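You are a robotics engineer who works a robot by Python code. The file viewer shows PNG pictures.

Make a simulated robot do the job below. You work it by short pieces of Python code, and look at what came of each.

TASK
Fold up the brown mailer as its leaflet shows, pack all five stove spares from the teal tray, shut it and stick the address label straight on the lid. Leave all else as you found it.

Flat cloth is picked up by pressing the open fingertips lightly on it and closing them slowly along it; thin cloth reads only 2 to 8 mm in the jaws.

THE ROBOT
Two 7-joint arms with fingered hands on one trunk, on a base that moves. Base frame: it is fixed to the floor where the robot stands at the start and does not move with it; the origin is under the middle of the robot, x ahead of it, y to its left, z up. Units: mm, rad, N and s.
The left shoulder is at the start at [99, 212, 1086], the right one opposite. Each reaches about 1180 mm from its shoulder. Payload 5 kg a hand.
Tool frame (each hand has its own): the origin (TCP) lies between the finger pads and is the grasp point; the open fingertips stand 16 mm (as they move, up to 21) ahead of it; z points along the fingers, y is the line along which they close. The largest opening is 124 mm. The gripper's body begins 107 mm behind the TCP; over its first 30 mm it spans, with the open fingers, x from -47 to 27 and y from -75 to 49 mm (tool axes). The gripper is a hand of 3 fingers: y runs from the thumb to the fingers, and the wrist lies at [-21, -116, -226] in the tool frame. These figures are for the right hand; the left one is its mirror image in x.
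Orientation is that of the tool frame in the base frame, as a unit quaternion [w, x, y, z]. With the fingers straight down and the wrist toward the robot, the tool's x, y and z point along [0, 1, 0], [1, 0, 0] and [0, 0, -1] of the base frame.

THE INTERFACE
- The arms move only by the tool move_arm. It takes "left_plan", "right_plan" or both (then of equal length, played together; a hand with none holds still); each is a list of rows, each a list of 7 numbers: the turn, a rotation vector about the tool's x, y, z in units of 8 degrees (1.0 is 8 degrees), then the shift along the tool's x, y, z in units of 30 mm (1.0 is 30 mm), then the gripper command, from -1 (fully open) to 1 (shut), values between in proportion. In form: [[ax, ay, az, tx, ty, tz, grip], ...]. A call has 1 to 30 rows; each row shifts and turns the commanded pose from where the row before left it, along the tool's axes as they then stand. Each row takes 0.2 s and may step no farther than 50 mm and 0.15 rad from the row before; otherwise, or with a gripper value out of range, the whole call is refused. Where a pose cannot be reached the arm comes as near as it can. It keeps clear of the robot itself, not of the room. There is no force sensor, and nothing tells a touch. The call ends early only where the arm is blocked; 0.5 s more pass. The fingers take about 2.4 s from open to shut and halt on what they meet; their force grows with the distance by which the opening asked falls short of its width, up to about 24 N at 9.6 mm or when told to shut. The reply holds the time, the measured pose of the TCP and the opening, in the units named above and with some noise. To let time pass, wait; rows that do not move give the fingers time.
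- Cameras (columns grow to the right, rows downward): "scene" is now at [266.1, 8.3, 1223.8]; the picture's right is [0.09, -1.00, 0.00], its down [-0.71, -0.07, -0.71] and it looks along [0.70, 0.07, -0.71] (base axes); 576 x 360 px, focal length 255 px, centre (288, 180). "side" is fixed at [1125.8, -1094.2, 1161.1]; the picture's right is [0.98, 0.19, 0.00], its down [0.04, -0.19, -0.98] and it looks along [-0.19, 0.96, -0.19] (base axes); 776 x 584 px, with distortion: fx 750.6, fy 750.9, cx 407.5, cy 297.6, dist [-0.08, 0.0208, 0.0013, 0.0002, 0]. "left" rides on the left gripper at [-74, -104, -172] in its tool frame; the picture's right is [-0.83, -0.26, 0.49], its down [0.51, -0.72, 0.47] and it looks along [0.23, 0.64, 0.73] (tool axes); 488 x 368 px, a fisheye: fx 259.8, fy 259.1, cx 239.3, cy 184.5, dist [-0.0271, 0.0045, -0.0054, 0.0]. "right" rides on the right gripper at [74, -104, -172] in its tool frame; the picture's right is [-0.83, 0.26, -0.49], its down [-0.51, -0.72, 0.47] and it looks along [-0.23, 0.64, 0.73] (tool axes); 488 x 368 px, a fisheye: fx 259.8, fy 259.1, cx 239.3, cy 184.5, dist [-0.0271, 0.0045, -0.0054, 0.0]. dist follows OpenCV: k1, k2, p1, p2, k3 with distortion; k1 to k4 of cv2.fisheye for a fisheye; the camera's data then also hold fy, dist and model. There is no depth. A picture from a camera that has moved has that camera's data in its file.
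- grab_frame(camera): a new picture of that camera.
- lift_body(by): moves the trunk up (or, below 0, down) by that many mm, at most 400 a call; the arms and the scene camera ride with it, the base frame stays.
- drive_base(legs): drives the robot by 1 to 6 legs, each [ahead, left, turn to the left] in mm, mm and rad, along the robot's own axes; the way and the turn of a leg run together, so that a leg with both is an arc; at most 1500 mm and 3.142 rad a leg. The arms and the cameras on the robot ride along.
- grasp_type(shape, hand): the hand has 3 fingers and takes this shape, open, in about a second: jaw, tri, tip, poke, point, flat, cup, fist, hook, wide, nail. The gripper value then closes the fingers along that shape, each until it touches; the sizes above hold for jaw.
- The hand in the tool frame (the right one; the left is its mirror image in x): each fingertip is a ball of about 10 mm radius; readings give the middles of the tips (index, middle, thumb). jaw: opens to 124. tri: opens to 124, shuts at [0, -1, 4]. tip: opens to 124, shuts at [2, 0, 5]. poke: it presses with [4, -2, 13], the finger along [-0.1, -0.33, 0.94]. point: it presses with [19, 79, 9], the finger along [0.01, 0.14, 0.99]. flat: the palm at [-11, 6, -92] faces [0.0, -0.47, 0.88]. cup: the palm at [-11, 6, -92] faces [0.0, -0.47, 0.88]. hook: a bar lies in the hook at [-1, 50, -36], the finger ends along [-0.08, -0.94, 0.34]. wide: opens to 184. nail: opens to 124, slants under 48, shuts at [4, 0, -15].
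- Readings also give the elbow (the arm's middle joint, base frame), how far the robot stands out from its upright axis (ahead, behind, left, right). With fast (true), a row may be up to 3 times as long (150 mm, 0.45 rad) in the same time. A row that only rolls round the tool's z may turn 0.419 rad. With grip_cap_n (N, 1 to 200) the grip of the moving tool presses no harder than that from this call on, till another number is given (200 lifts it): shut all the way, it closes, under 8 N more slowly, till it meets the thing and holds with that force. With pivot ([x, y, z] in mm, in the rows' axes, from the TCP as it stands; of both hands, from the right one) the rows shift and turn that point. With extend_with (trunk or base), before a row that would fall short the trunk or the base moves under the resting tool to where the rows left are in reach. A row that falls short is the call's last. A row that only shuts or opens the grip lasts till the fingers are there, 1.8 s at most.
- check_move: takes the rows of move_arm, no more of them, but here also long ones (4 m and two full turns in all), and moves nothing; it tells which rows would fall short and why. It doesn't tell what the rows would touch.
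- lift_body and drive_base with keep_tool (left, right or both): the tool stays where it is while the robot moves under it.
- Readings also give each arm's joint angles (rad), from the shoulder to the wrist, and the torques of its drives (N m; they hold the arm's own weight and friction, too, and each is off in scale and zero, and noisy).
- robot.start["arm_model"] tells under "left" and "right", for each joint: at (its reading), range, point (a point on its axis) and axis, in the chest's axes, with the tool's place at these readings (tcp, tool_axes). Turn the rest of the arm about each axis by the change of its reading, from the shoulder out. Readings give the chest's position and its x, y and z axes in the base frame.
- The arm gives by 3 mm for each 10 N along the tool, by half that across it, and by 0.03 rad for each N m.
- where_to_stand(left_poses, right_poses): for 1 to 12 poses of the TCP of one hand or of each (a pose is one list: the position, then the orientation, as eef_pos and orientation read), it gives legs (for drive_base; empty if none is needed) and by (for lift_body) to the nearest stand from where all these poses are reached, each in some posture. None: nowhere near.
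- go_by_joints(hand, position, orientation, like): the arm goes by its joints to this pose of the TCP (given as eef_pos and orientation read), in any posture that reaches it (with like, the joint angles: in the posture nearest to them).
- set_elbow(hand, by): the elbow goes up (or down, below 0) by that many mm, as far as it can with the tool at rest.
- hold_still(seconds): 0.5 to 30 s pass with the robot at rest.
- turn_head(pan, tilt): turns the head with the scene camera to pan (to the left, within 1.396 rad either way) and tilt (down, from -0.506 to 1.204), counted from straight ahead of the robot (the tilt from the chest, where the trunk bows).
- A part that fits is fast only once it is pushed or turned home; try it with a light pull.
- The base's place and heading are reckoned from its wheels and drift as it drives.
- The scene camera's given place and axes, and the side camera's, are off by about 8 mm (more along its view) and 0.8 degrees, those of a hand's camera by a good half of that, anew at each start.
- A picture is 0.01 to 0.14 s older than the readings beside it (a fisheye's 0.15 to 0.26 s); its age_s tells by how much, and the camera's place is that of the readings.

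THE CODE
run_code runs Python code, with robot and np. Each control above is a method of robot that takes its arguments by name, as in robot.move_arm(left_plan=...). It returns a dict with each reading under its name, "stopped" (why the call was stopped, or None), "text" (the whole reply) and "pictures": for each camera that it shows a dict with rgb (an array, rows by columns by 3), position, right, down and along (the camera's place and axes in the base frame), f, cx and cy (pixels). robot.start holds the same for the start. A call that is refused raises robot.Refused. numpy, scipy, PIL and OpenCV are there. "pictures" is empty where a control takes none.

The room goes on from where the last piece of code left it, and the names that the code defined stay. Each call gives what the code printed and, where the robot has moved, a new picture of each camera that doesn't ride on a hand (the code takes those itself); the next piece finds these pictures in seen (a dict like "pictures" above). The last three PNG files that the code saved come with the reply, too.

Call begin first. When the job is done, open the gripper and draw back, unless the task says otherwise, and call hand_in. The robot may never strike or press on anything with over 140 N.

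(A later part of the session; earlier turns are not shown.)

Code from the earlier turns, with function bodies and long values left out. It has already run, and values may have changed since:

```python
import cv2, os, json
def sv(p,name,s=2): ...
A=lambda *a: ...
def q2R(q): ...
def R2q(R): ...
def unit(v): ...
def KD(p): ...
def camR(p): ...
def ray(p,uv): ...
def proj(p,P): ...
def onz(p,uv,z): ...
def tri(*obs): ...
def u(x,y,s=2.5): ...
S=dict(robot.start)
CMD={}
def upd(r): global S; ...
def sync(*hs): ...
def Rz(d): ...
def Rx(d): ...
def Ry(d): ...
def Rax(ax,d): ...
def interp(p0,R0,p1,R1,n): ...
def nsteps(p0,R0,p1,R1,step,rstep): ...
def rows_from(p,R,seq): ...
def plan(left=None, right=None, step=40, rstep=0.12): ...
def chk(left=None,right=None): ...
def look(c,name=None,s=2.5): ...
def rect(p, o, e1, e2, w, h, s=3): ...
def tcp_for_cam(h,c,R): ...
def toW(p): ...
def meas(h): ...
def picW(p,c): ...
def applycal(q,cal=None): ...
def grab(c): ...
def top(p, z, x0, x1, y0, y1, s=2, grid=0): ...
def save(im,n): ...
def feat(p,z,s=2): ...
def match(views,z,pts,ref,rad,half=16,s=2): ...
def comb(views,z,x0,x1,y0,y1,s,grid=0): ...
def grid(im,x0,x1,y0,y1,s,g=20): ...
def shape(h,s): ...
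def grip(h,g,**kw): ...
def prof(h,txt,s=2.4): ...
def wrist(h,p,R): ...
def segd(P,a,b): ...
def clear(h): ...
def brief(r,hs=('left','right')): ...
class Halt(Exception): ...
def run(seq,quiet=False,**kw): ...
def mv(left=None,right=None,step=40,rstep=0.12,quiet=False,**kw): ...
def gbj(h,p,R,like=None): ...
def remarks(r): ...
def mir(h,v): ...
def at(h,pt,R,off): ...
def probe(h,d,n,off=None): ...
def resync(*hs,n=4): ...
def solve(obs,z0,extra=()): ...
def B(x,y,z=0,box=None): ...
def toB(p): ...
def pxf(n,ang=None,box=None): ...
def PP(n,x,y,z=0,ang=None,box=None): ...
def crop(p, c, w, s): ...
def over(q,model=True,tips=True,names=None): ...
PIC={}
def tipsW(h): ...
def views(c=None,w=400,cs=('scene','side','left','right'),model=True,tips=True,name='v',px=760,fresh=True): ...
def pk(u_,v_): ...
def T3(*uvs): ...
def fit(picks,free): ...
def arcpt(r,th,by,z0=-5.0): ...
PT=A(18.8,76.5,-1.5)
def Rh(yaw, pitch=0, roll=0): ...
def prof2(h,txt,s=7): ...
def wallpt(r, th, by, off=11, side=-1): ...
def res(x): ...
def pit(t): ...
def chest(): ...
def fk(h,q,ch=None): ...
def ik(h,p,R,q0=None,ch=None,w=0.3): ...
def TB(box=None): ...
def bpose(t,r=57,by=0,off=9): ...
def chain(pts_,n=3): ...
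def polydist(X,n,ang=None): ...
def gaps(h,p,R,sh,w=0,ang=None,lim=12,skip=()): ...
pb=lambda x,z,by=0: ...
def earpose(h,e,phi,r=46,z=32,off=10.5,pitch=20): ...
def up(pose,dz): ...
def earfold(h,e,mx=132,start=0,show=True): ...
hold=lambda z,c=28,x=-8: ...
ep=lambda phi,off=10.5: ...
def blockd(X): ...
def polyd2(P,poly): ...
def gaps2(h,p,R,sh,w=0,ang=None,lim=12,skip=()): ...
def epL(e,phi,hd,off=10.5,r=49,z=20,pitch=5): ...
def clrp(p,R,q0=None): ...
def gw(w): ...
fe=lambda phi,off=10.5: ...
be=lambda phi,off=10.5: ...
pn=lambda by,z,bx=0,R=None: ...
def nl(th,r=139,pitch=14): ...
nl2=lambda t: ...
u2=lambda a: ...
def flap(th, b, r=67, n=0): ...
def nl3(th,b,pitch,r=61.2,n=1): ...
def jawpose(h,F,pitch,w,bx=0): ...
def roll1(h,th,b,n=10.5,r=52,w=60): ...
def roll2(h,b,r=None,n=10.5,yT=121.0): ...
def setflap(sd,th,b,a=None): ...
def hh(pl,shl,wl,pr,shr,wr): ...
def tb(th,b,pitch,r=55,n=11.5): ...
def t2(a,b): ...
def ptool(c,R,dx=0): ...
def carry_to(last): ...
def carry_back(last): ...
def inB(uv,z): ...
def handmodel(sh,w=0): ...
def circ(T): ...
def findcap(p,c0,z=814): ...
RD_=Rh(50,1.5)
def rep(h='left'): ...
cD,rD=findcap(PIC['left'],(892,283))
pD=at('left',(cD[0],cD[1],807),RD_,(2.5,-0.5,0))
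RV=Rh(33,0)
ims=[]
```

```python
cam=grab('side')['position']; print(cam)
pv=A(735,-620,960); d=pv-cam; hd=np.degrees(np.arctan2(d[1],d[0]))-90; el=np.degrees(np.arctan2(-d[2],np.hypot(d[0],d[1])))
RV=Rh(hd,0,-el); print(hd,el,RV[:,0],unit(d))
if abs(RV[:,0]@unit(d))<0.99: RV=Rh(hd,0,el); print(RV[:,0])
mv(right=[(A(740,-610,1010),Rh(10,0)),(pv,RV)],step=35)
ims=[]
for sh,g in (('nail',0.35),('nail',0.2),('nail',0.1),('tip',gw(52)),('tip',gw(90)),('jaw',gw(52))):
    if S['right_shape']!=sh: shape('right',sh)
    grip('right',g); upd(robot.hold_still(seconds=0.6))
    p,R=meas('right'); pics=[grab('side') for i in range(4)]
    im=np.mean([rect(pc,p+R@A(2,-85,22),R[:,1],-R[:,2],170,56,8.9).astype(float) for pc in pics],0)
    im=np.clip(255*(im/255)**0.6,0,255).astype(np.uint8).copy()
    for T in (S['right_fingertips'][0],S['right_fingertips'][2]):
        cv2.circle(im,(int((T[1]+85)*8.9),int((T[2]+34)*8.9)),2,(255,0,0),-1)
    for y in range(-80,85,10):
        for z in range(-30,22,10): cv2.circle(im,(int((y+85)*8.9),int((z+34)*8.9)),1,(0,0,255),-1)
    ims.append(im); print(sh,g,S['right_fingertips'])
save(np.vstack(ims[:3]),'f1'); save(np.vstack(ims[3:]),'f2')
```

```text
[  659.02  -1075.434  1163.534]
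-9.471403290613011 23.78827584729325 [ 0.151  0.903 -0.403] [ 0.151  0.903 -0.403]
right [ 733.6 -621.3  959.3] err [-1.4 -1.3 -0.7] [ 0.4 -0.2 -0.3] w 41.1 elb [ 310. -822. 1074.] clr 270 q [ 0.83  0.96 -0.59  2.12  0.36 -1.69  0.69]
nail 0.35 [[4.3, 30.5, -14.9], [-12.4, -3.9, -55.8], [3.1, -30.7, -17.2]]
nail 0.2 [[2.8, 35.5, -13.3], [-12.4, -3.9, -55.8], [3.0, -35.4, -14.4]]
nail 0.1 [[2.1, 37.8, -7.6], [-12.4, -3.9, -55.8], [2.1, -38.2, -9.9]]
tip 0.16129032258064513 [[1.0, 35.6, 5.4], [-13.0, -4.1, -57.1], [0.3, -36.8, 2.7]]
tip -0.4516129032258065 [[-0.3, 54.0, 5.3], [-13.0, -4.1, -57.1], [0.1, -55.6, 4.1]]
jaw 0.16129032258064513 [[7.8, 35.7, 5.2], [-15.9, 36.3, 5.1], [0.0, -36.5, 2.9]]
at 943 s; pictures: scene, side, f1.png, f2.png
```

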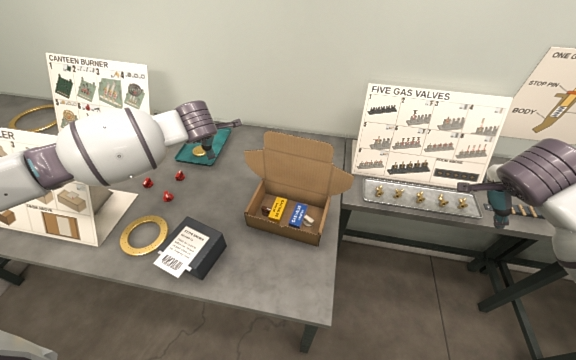

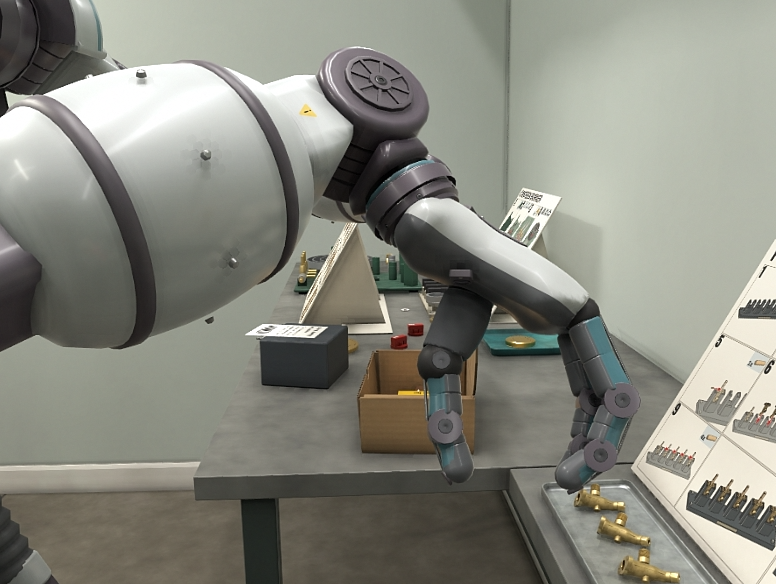

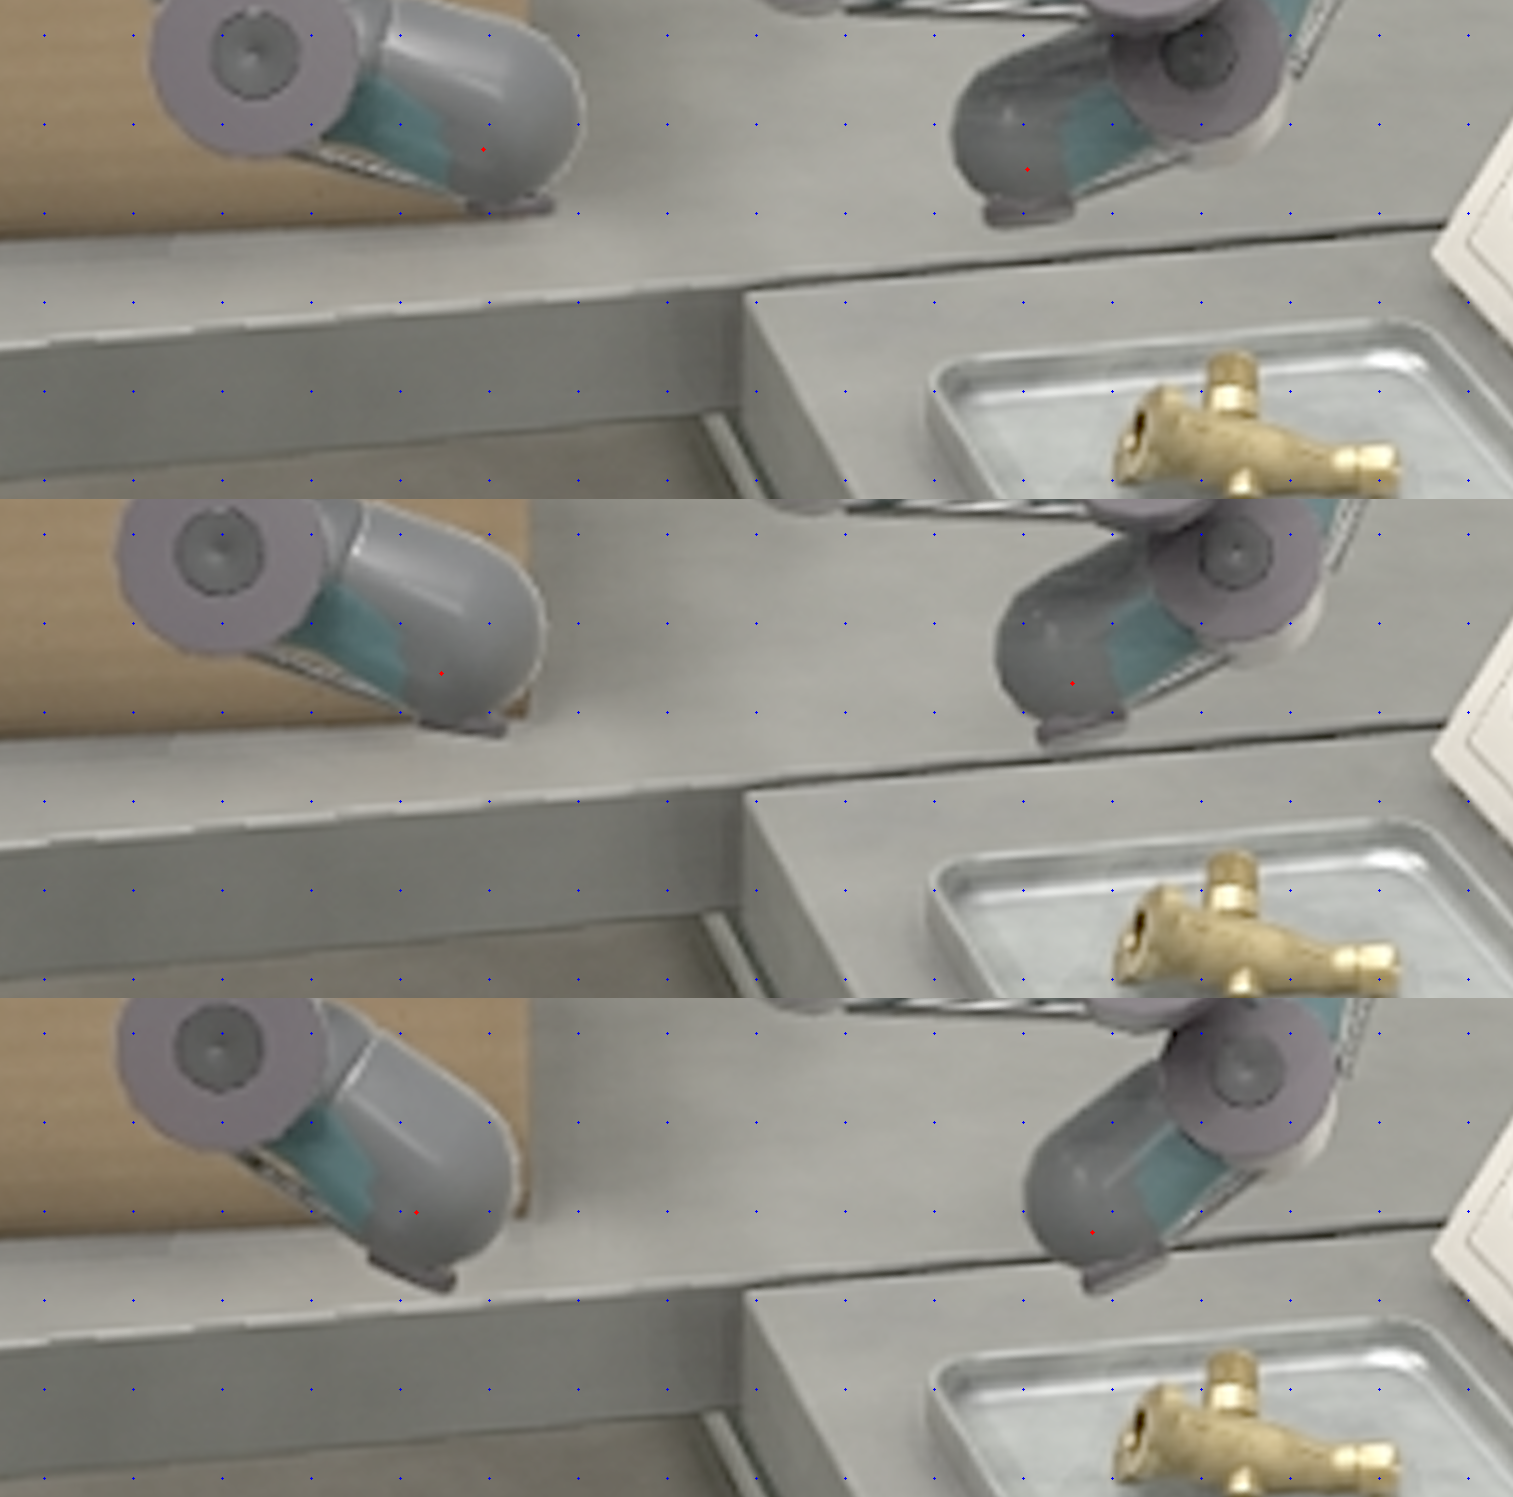

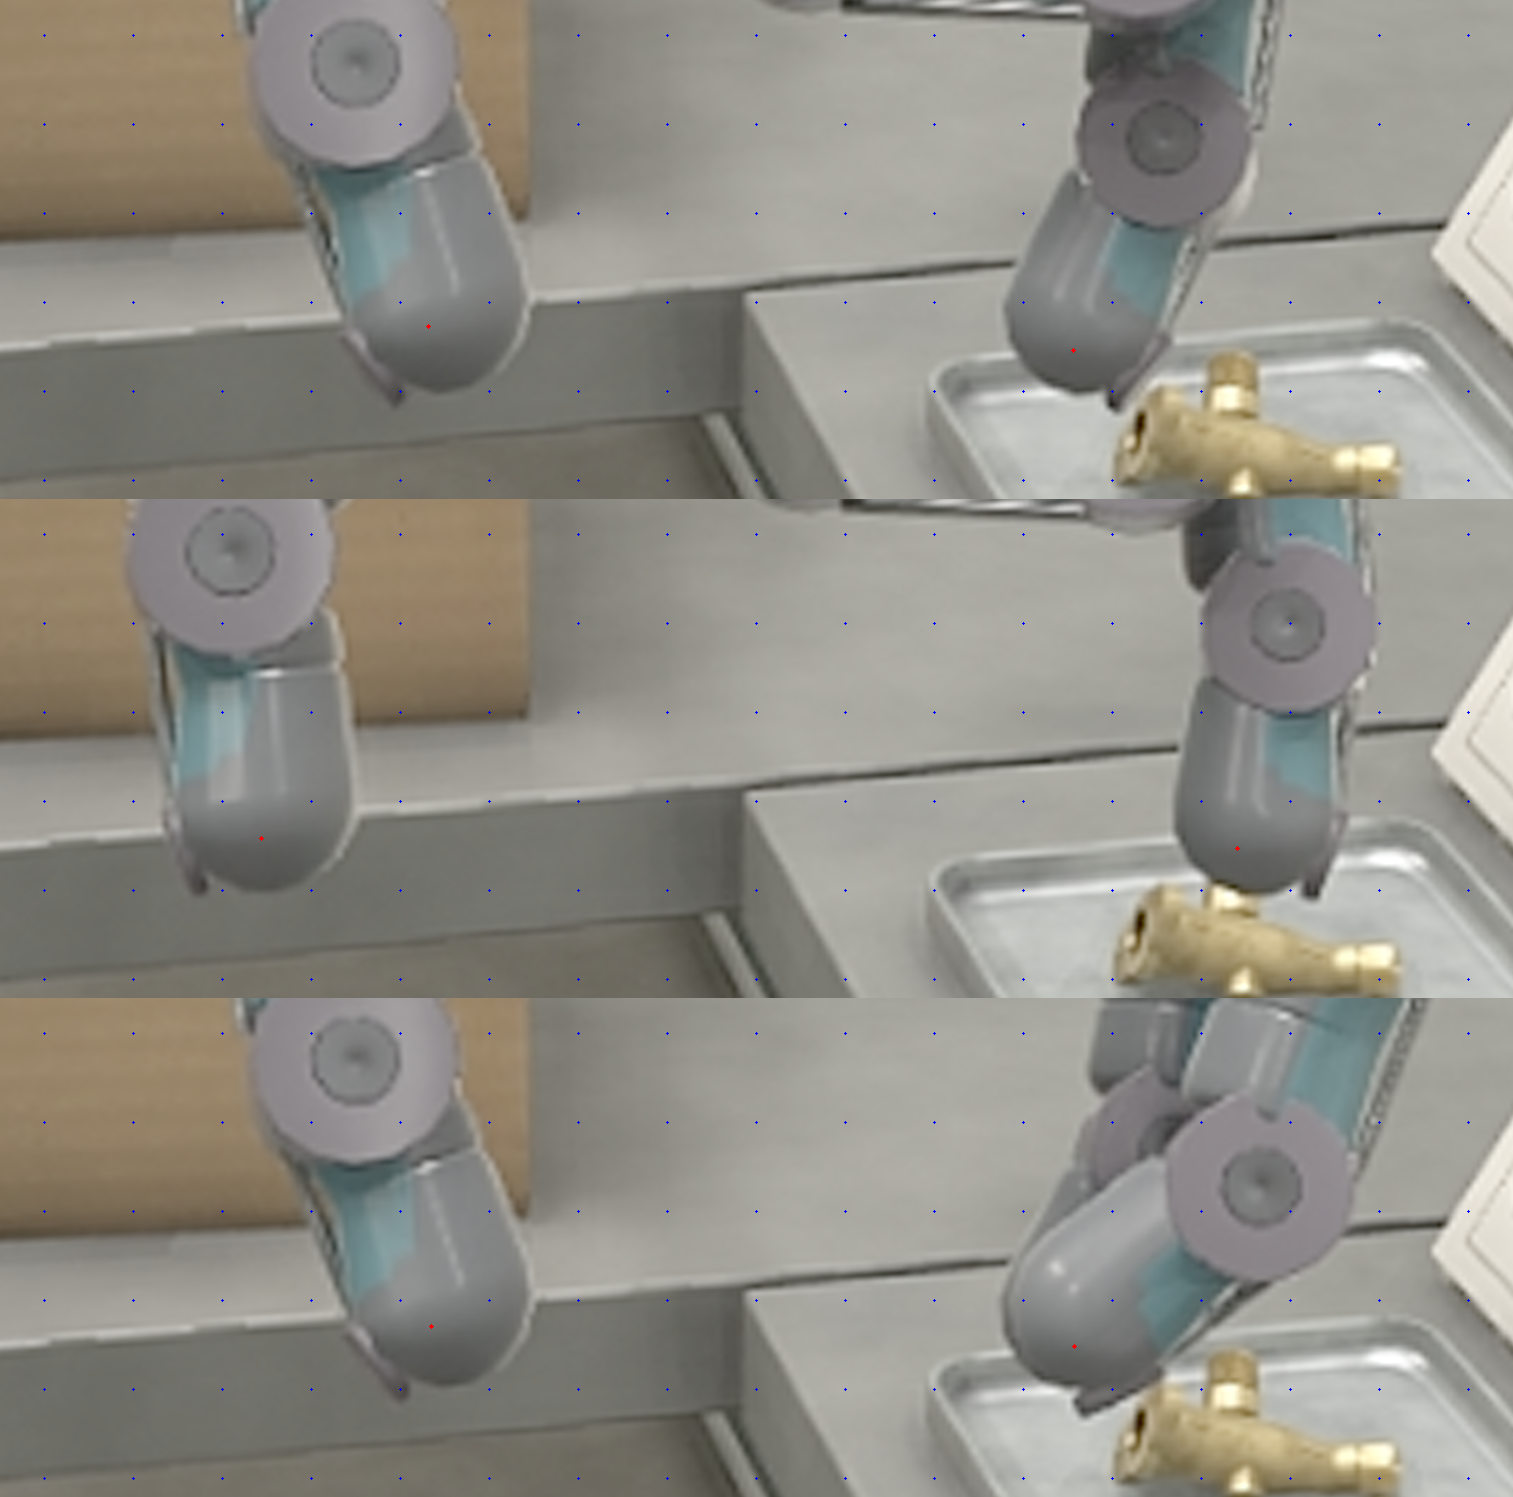

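```python
mv(right=[(A(700,-540,1010),Rh(40,0),-1.0),(A(640,-450,1000),Rh(70,5))],step=35,quiet=True)
def jac(h,pt):
    q=A(S[h+'_joint angles']); p0,R0,_=fk(h,q); loc=R0.T@(pt-p0); J=np.zeros((3,7))
    for i in range(7):
        d=q.copy(); d[i]+=1e-4; p,R,_=fk(h,d); J[:,i]=(p+R@loc-pt)/1e-4/1000
    return J
shape('left','point'); RT=Rh(35,18)
pt=A(850,130,812); pp=lambda d,dz: (at('left',pt+A(*d,dz),RT,PT),RT)
print(gaps2('left',*pp((0,0),0),'point',lim=25))
mv(left=[pp((0,0),60),pp((0,0),4)],step=25)
def sweep(dz,dirv):
    out=[]
    for sgn in (1,-1):
        mv(left=[pp(-sgn*8*A(dirv),dz)],step=4,quiet=True)
        T=[]
        for s in (0,4,8):
            mv(left=[pp(sgn*s*A(dirv),dz)],step=4,quiet=True); T.append(S['left_joint torques'])
        out.append(np.mean(T[1:],0)); print(dz,sgn,(meas('left')[0]-CMD['left'][0]).round(1))
    return np.array(out)
dv=(-np.sin(np.radians(35)),np.cos(np.radians(35)))
F0=sweep(4,dv); F1=sweep(-7,dv)
J=jac('left',pt)
for k in range(2):
    for sg in (np.ones(7),):
        f,res,*_=np.linalg.lstsq(J.T,-(F1[k]-F0[k]),rcond=None); print(f.round(1),res,'mu',(np.hypot(f[0],f[1])/abs(f[2])).round(2))
mv(left=[pp((0,0),70)],step=20,quiet=True)
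```

```text
{'index/table': 1, 'middle/table': 12, 'thumb/table': 6}
left [779.3 102.8 792. ] err [-0.7 -1.2  1.1] [-0.2  0.2  0.4] w 119.0 elb [ 340.  346. 1068.] clr 200 q [ 0.96  0.92 -1.17  1.91 -0.02 -1.45  1.7 ]
4 1 [-1.7  0.5  1.3]
4 -1 [-0.5 -1.4 -0.1]
-7 1 [ 0.4 -1.8  2.5]
-7 -1 [-0.1 -0.   2.5]
[ 0.7 -1.9  4.5] [0.214] mu 0.44
[-0.2  1.9  3.7] [0.294] mu 0.51
at 963 s; pictures: scene, side
```

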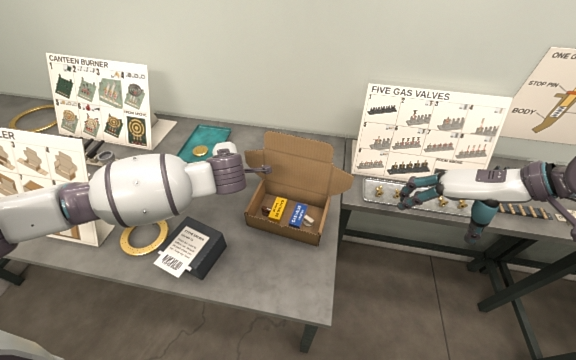

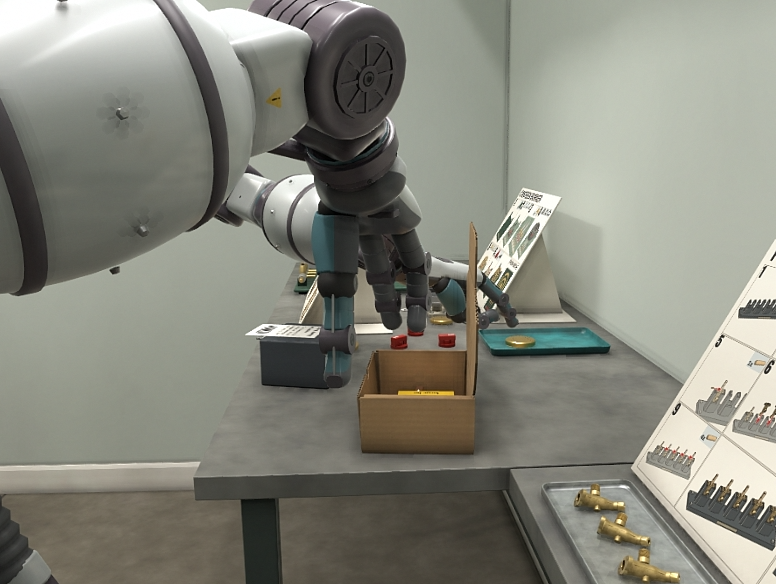

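```python
mv(left=[(A(860,260,900),Rh(50,0))],step=30,quiet=True)
shape('left','tip'); grip('left',gw(62))
mv(left=[(A(880,305,885),Rh(50))],step=15,quiet=True); resync('left',n=2)
PIC['left']=grab('left'); cD,rD=findcap(PIC['left'],(892,283)); print(cD,rD,S['left_fingertips'])
RD_=Rh(50,1.0)
pD=at('left',(cD[0],cD[1],820),RD_,(0.7,-0.5,0))
mv(left=[(pD+A(0,0,30),RD_),(pD+A(0,0,6),RD_)],step=12,quiet=True)
for dz in (2,0,-1.5,-3):
    mv(left=[(pD+A(0,0,dz),RD_)],quiet=True); rep()
for w in (56,51,47):
    grip('left',gw(w),grip_cap_n=9); rep()
views(A(*cD,812),w=110,name='v0',model=False,cs=('left','side'),tips=False)
mv(left=[(pD+A(0,0,14),RD_)],step=8,quiet=True); rep()
views(A(*cD,816),w=110,name='v',model=False,cs=('left','side'),tips=False)
```

```text
resync left [-0.  -0.8  0.6]
[892.405 282.664] 28.766054153442383 [[0.7, 39.5, 4.6], [13.3, -4.2, -56.7], [-0.4, -42.1, 3.7]]
61.1 [0.7, 39.5, 4.6] [-0.4, -42.1, 3.7] d 81.6 z 822.1 cmd 822.0 [34.24, 18.22, 17.35, 6.03]
61.1 [0.7, 39.5, 4.6] [-0.4, -42.1, 3.7] d 81.6 z 820.7 cmd 820.0 [31.45, 17.13, 16.0, 5.0]
61.4 [0.7, 39.5, 4.6] [-0.4, -42.1, 3.7] d 81.6 z 820.4 cmd 818.5 [29.16, 16.64, 13.44, 4.6]
61.6 [0.7, 39.5, 4.6] [-0.4, -42.1, 3.7] d 81.6 z 820.3 cmd 817.0 [27.25, 15.86, 13.68, 4.02]
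55.0 [-0.5, 39.2, 4.8] [0.1, -38.2, 3.3] d 77.4 z 820.6 cmd 817.0 [28.37, 15.94, 13.11, 3.85]
51.1 [0.4, 34.6, 5.4] [0.2, -37.4, 3.1] d 72.0 z 820.1 cmd 817.0 [29.26, 17.73, 13.82, 3.44]
49.6 [-1.4, 33.2, 5.0] [-0.7, -36.1, 2.9] d 69.3 z 820.0 cmd 817.0 [28.63, 17.98, 13.91, 3.93]
47.6 [-1.4, 33.2, 5.0] [-0.8, -34.4, 3.0] d 67.6 z 832.9 cmd 834.0 [33.43, 17.2, 16.81, 5.18]
at 982 s; pictures: scene, side, v0.png, v.png
```

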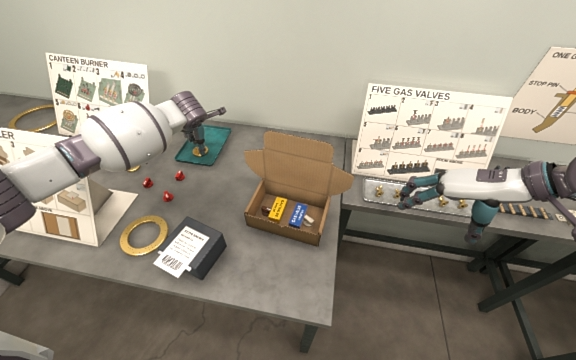

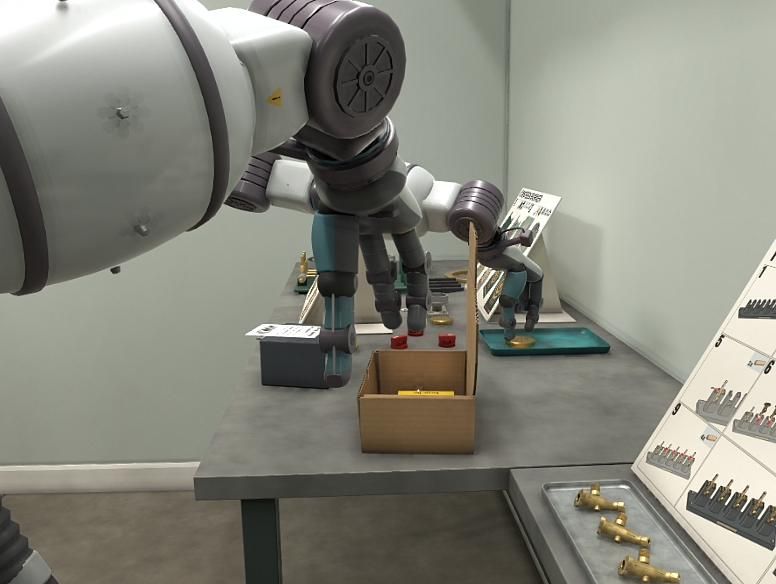

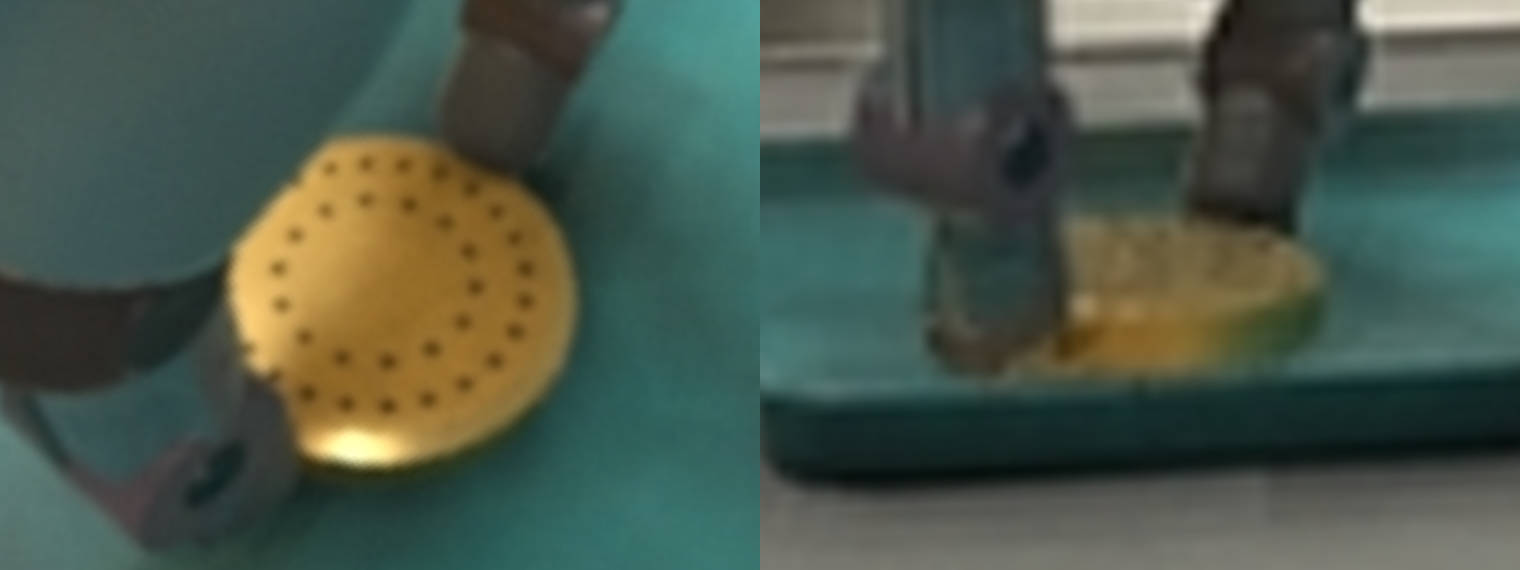

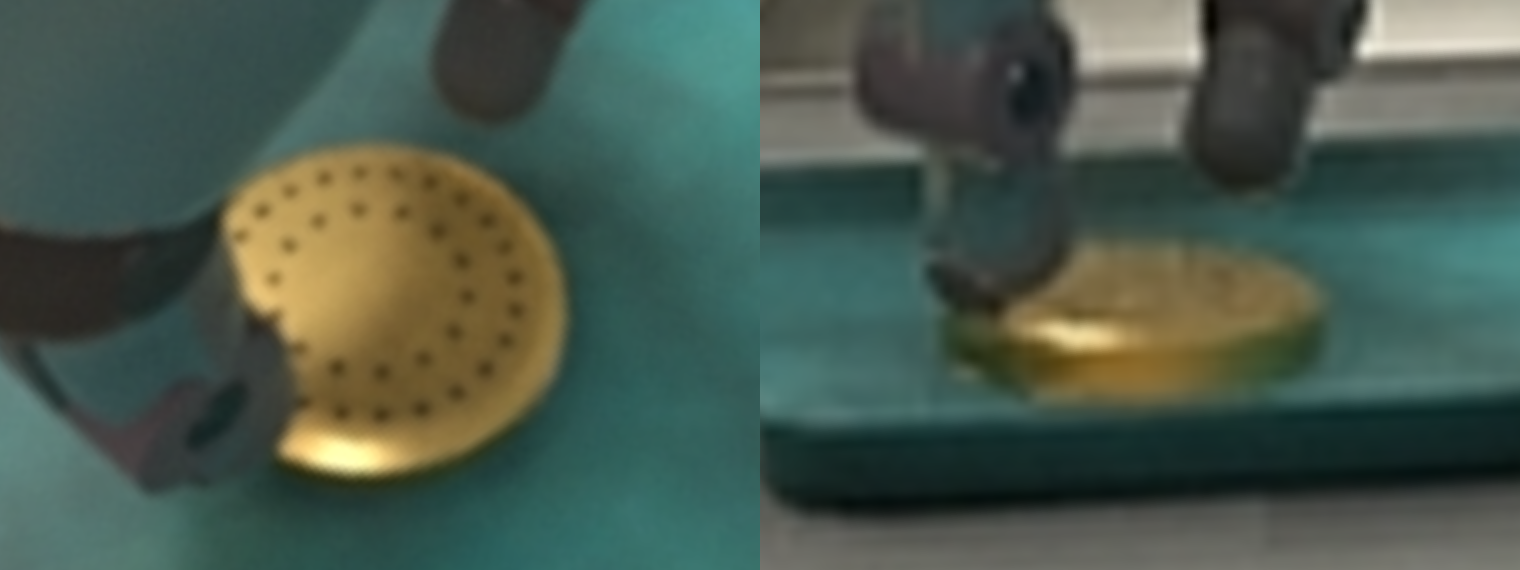

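```python
views(A(891,282,812),260,model=False,name='v')
save(PIC['scene']['rgb'] if False else cv2.resize(PIC['scene']['rgb'],None,fx=2.5,fy=2.5,interpolation=cv2.INTER_CUBIC),'scene')
save(cv2.resize(PIC['side']['rgb'],None,fx=1.8,fy=1.8,interpolation=cv2.INTER_CUBIC),'side')
```

```text
at 985 s; pictures: v.png, scene.png, side.png
```

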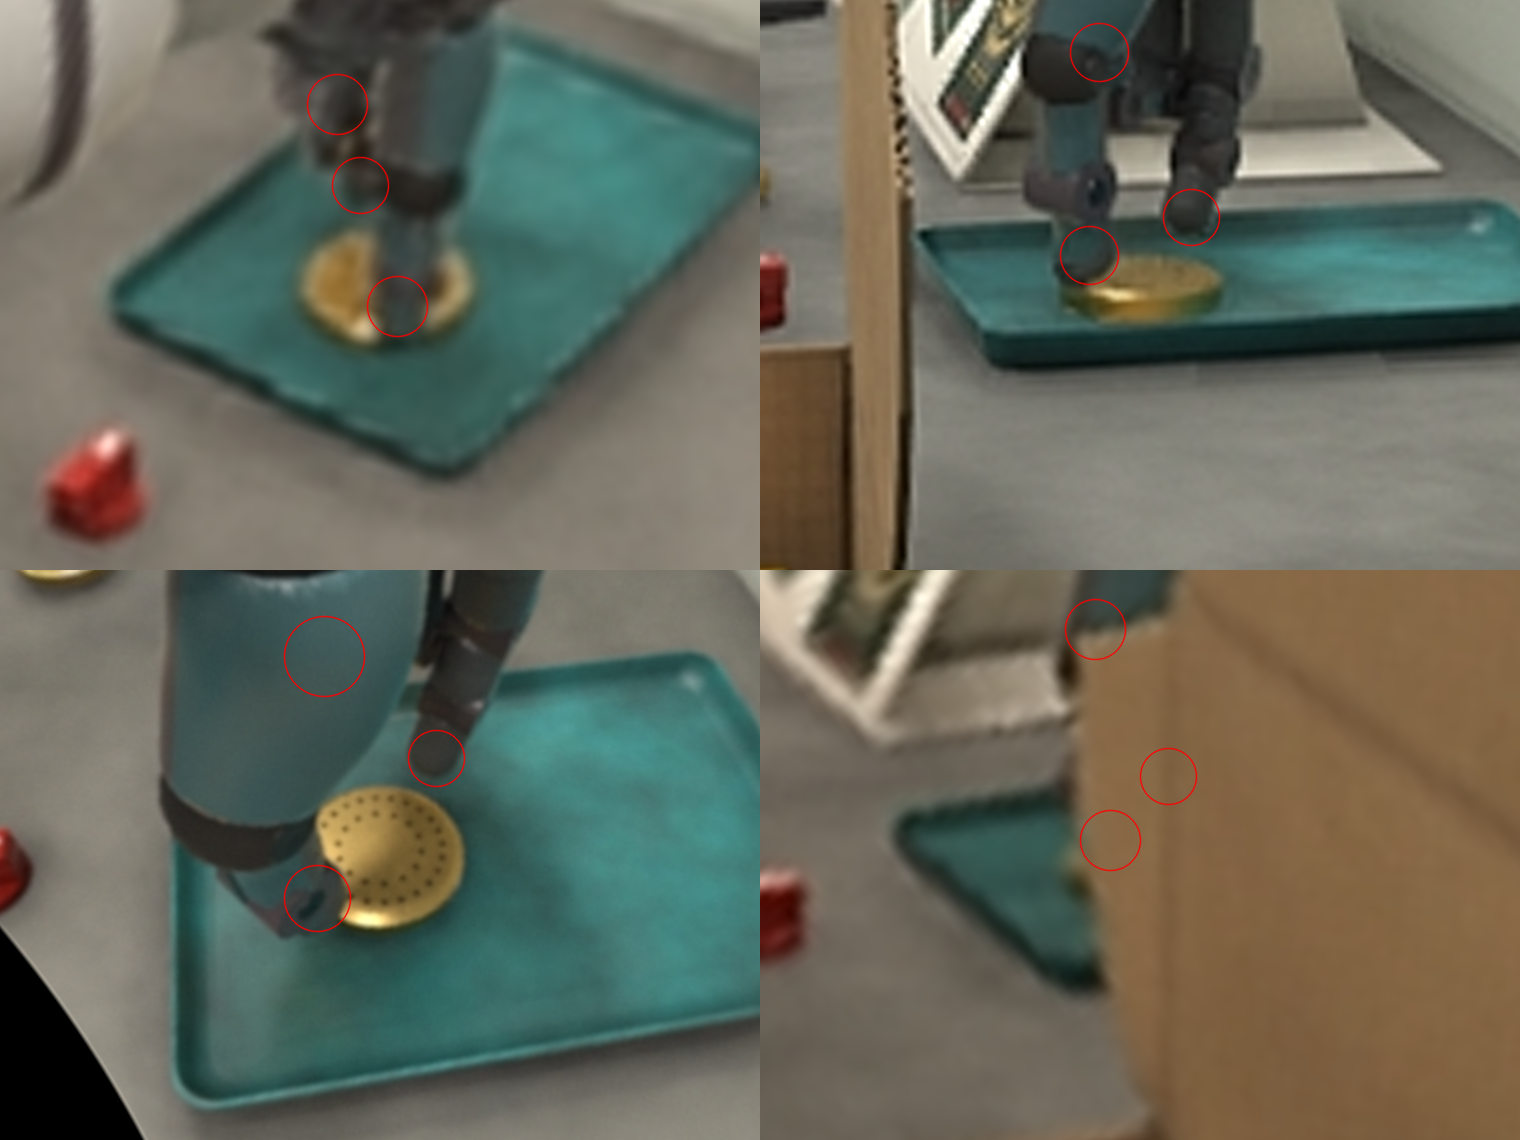

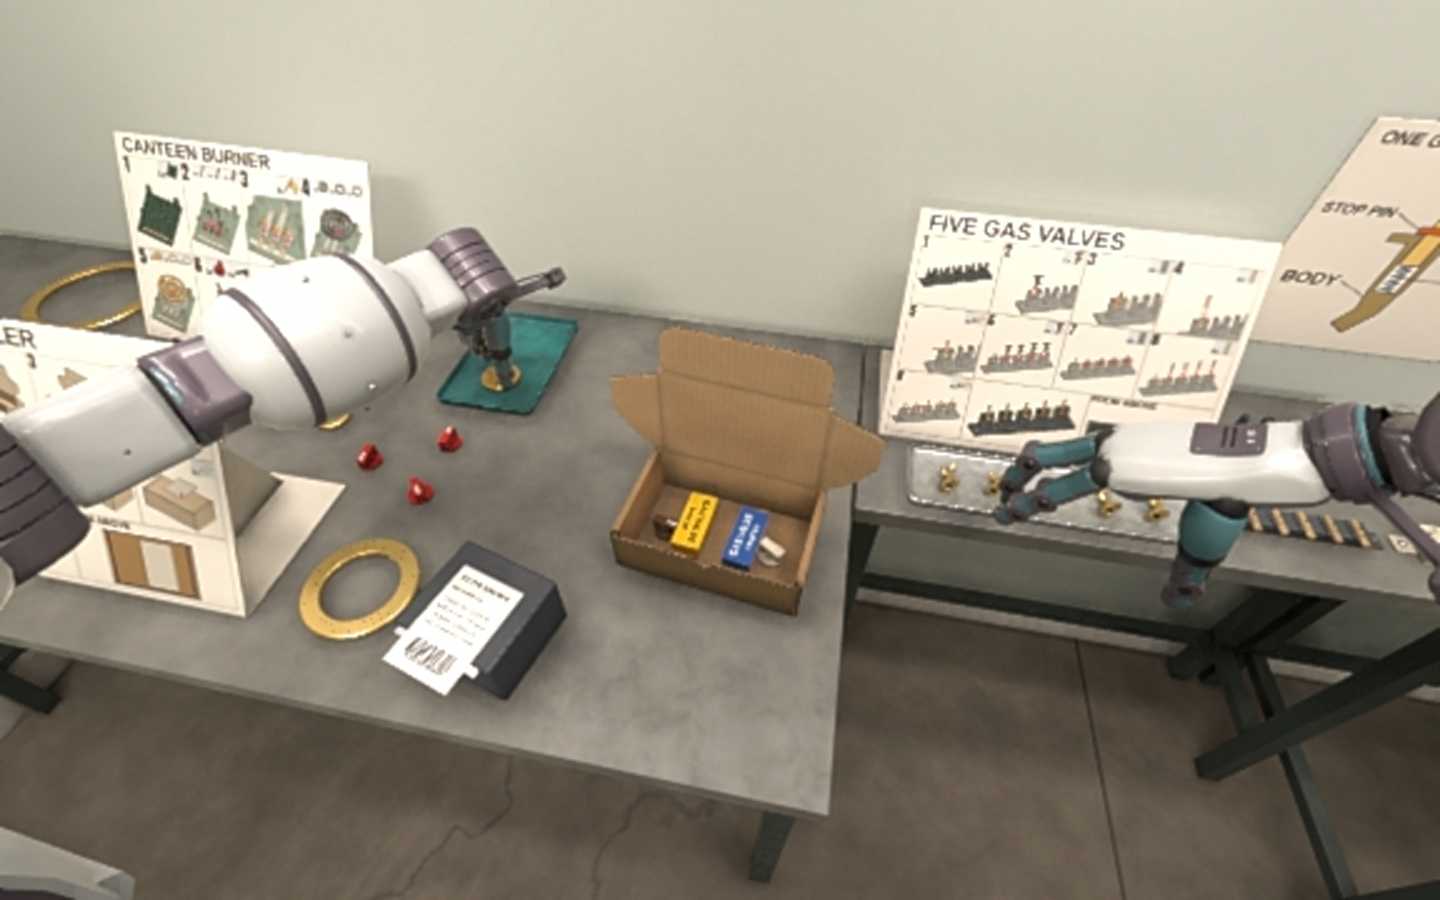

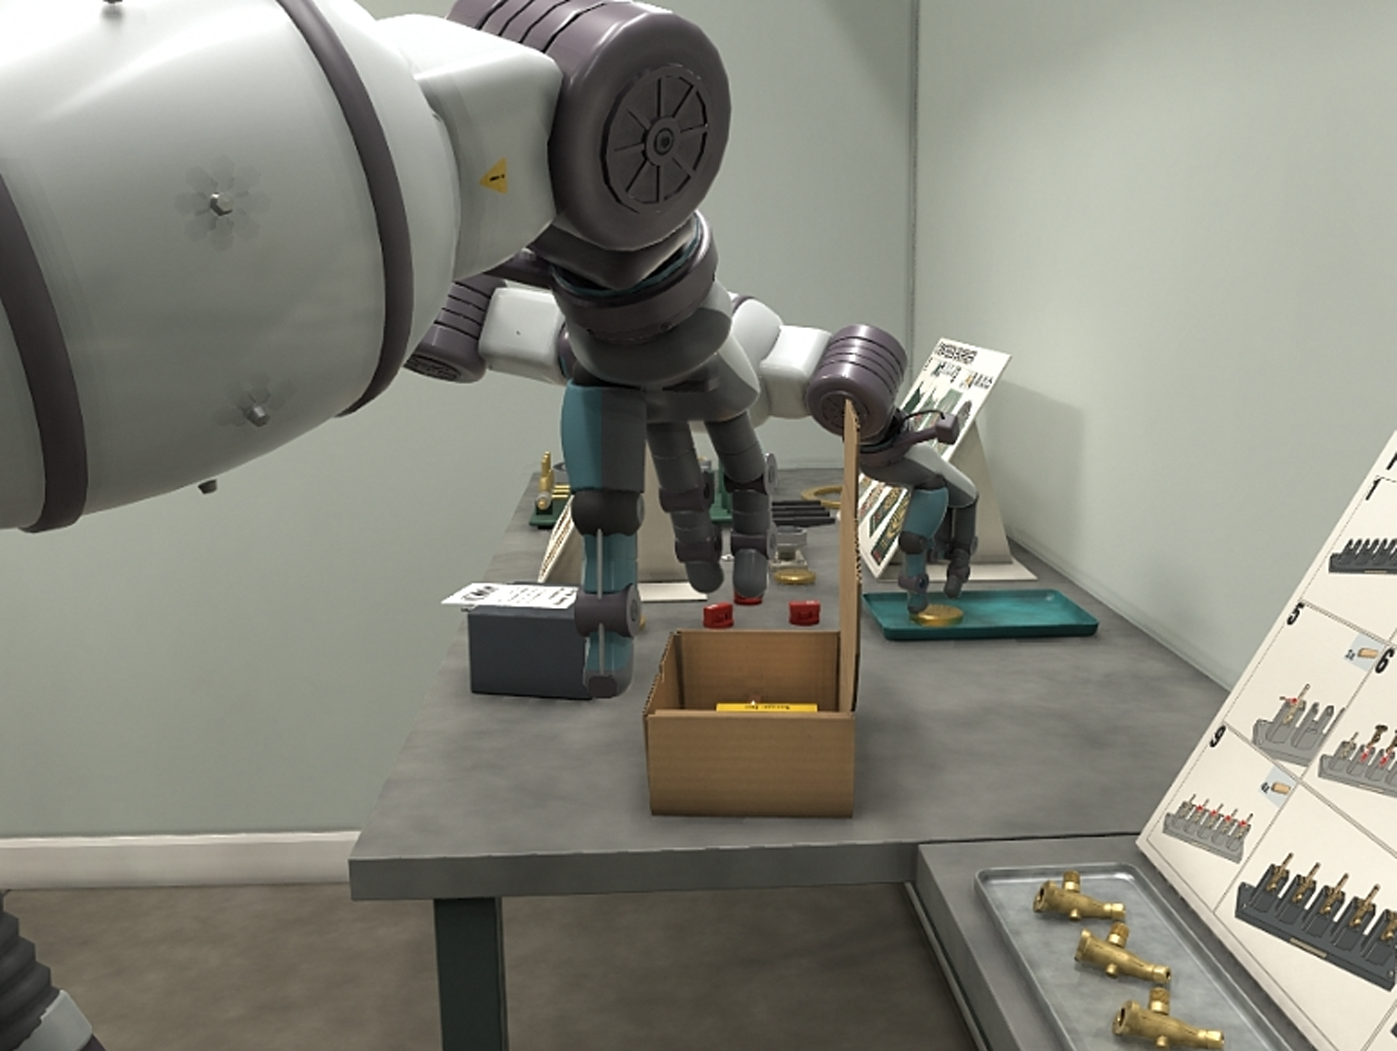

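```python
mv(left=(A(892,283,870),None))
shape('left','nail')
for g in (-0.3,-0.1,0.0,0.05,0.1,0.15,0.2,0.3,0.4,0.6):
    grip('left',g,grip_cap_n=200); upd(robot.hold_still(seconds=0.5)); print(g,S['left_gripper_width'],S['left_fingertips'])
print([k for k in S.keys()])
```

```text
left [891.6 283.9 868.1] err [-0.4  0.9 -1.9] [ 0.3  0.1 -0.1] w 49.4 elb [ 384.  352. 1129.] clr 111 q [ 1.18  0.95 -0.96  1.49  0.52 -1.36  1.38]
-0.3 81.3 [[0.4, 50.2, 5.3], [13.3, -4.0, -57.2], [-0.1, -51.1, 3.9]]
-0.1 69.9 [[-0.3, 42.9, 1.4], [13.3, -3.8, -56.1], [-2.0, -45.6, 1.1]]
0.0 61.9 [[-1.3, 39.9, -3.2], [13.5, -3.5, -57.3], [-0.4, -40.7, -3.9]]
0.05 59.7 [[-2.2, 34.6, -4.6], [12.9, -4.9, -64.0], [-0.4, -34.8, -6.8]]
0.1 54.9 [[-1.7, 38.6, -8.1], [13.4, -3.9, -57.4], [-1.6, -39.1, -9.7]]
0.15 52.6 [[-0.8, 36.3, -10.7], [13.1, -4.0, -56.7], [-2.0, -37.0, -13.2]]
0.2 49.7 [[-2.4, 34.1, -13.5], [12.9, -4.6, -56.6], [-2.5, -35.1, -14.7]]
0.3 43.3 [[-3.0, 30.5, -14.7], [12.9, -4.6, -56.6], [-3.4, -33.4, -16.3]]
0.4 36.5 [[-3.8, 27.7, -14.9], [12.9, -4.6, -56.6], [-2.9, -29.0, -16.2]]
0.6 25.8 [[-5.3, 21.9, -14.9], [12.9, -4.6, -56.6], [-2.6, -24.4, -17.1]]
['stopped', 'text', 'time', 'left_eef_pos', 'left_orientation', 'left_gripper_width', 'left_shape', 'left_fingertips', 'left_joint angles', 'left_joint torques', 'left_elbow', 'right_eef_pos', 'right_orientation', 'right_gripper_width', 'right_shape', 'right_fingertips', 'right_joint angles', 'right_joint torques', 'right_elbow', 'trunk travel left (down, up)', 'robot x, y, heading', 'stands out', 'chest position', 'chest axes', 'head pan, tilt', 'pictures', 'arm_model', "left joints allow a turn about the tool's z of", "right joints allow a turn about the tool's z of", 'right hand out of reach, approached as far as the arm can']
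at 1006 s; pictures: scene, side
```

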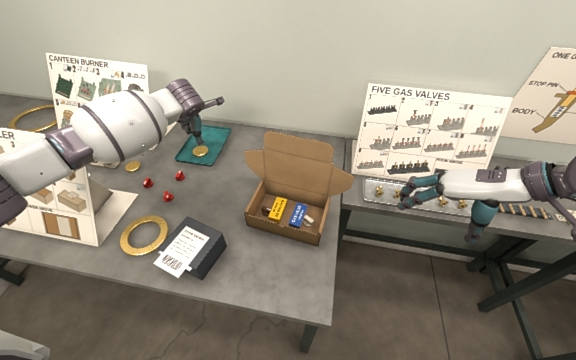

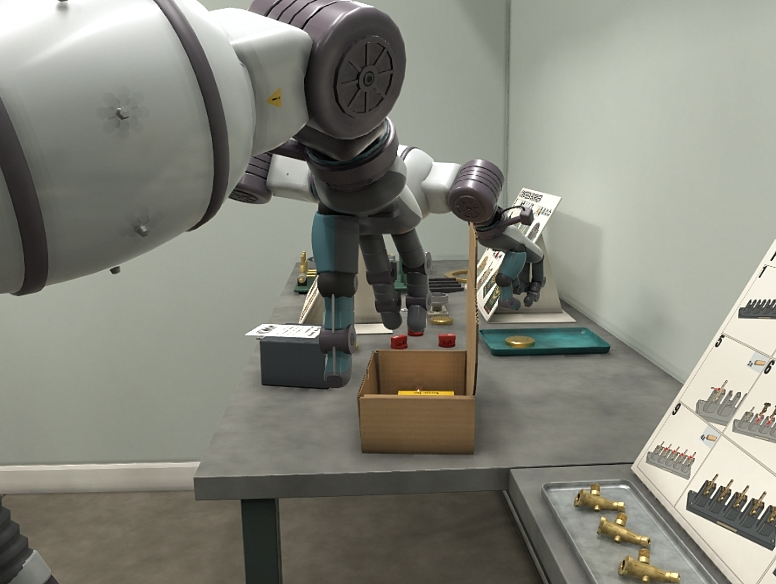

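```python
grip('left',-0.1,grip_cap_n=200); upd(robot.hold_still(seconds=0.5))
resync('left')
p=grab('left'); print(findcap(p,(891,282)))
im=top(p,814,820,960,210,350,s=6,grid=10); save(im,'t')
views(A(891,282,812),160,cs=('side','left'),model=False,name='v')
```

```text
resync left [-0.9  0.7 -1.9]
(array([891.749, 282.328]), 29.104055404663086)
at 1013 s; pictures: scene, side, t.png, v.png
```

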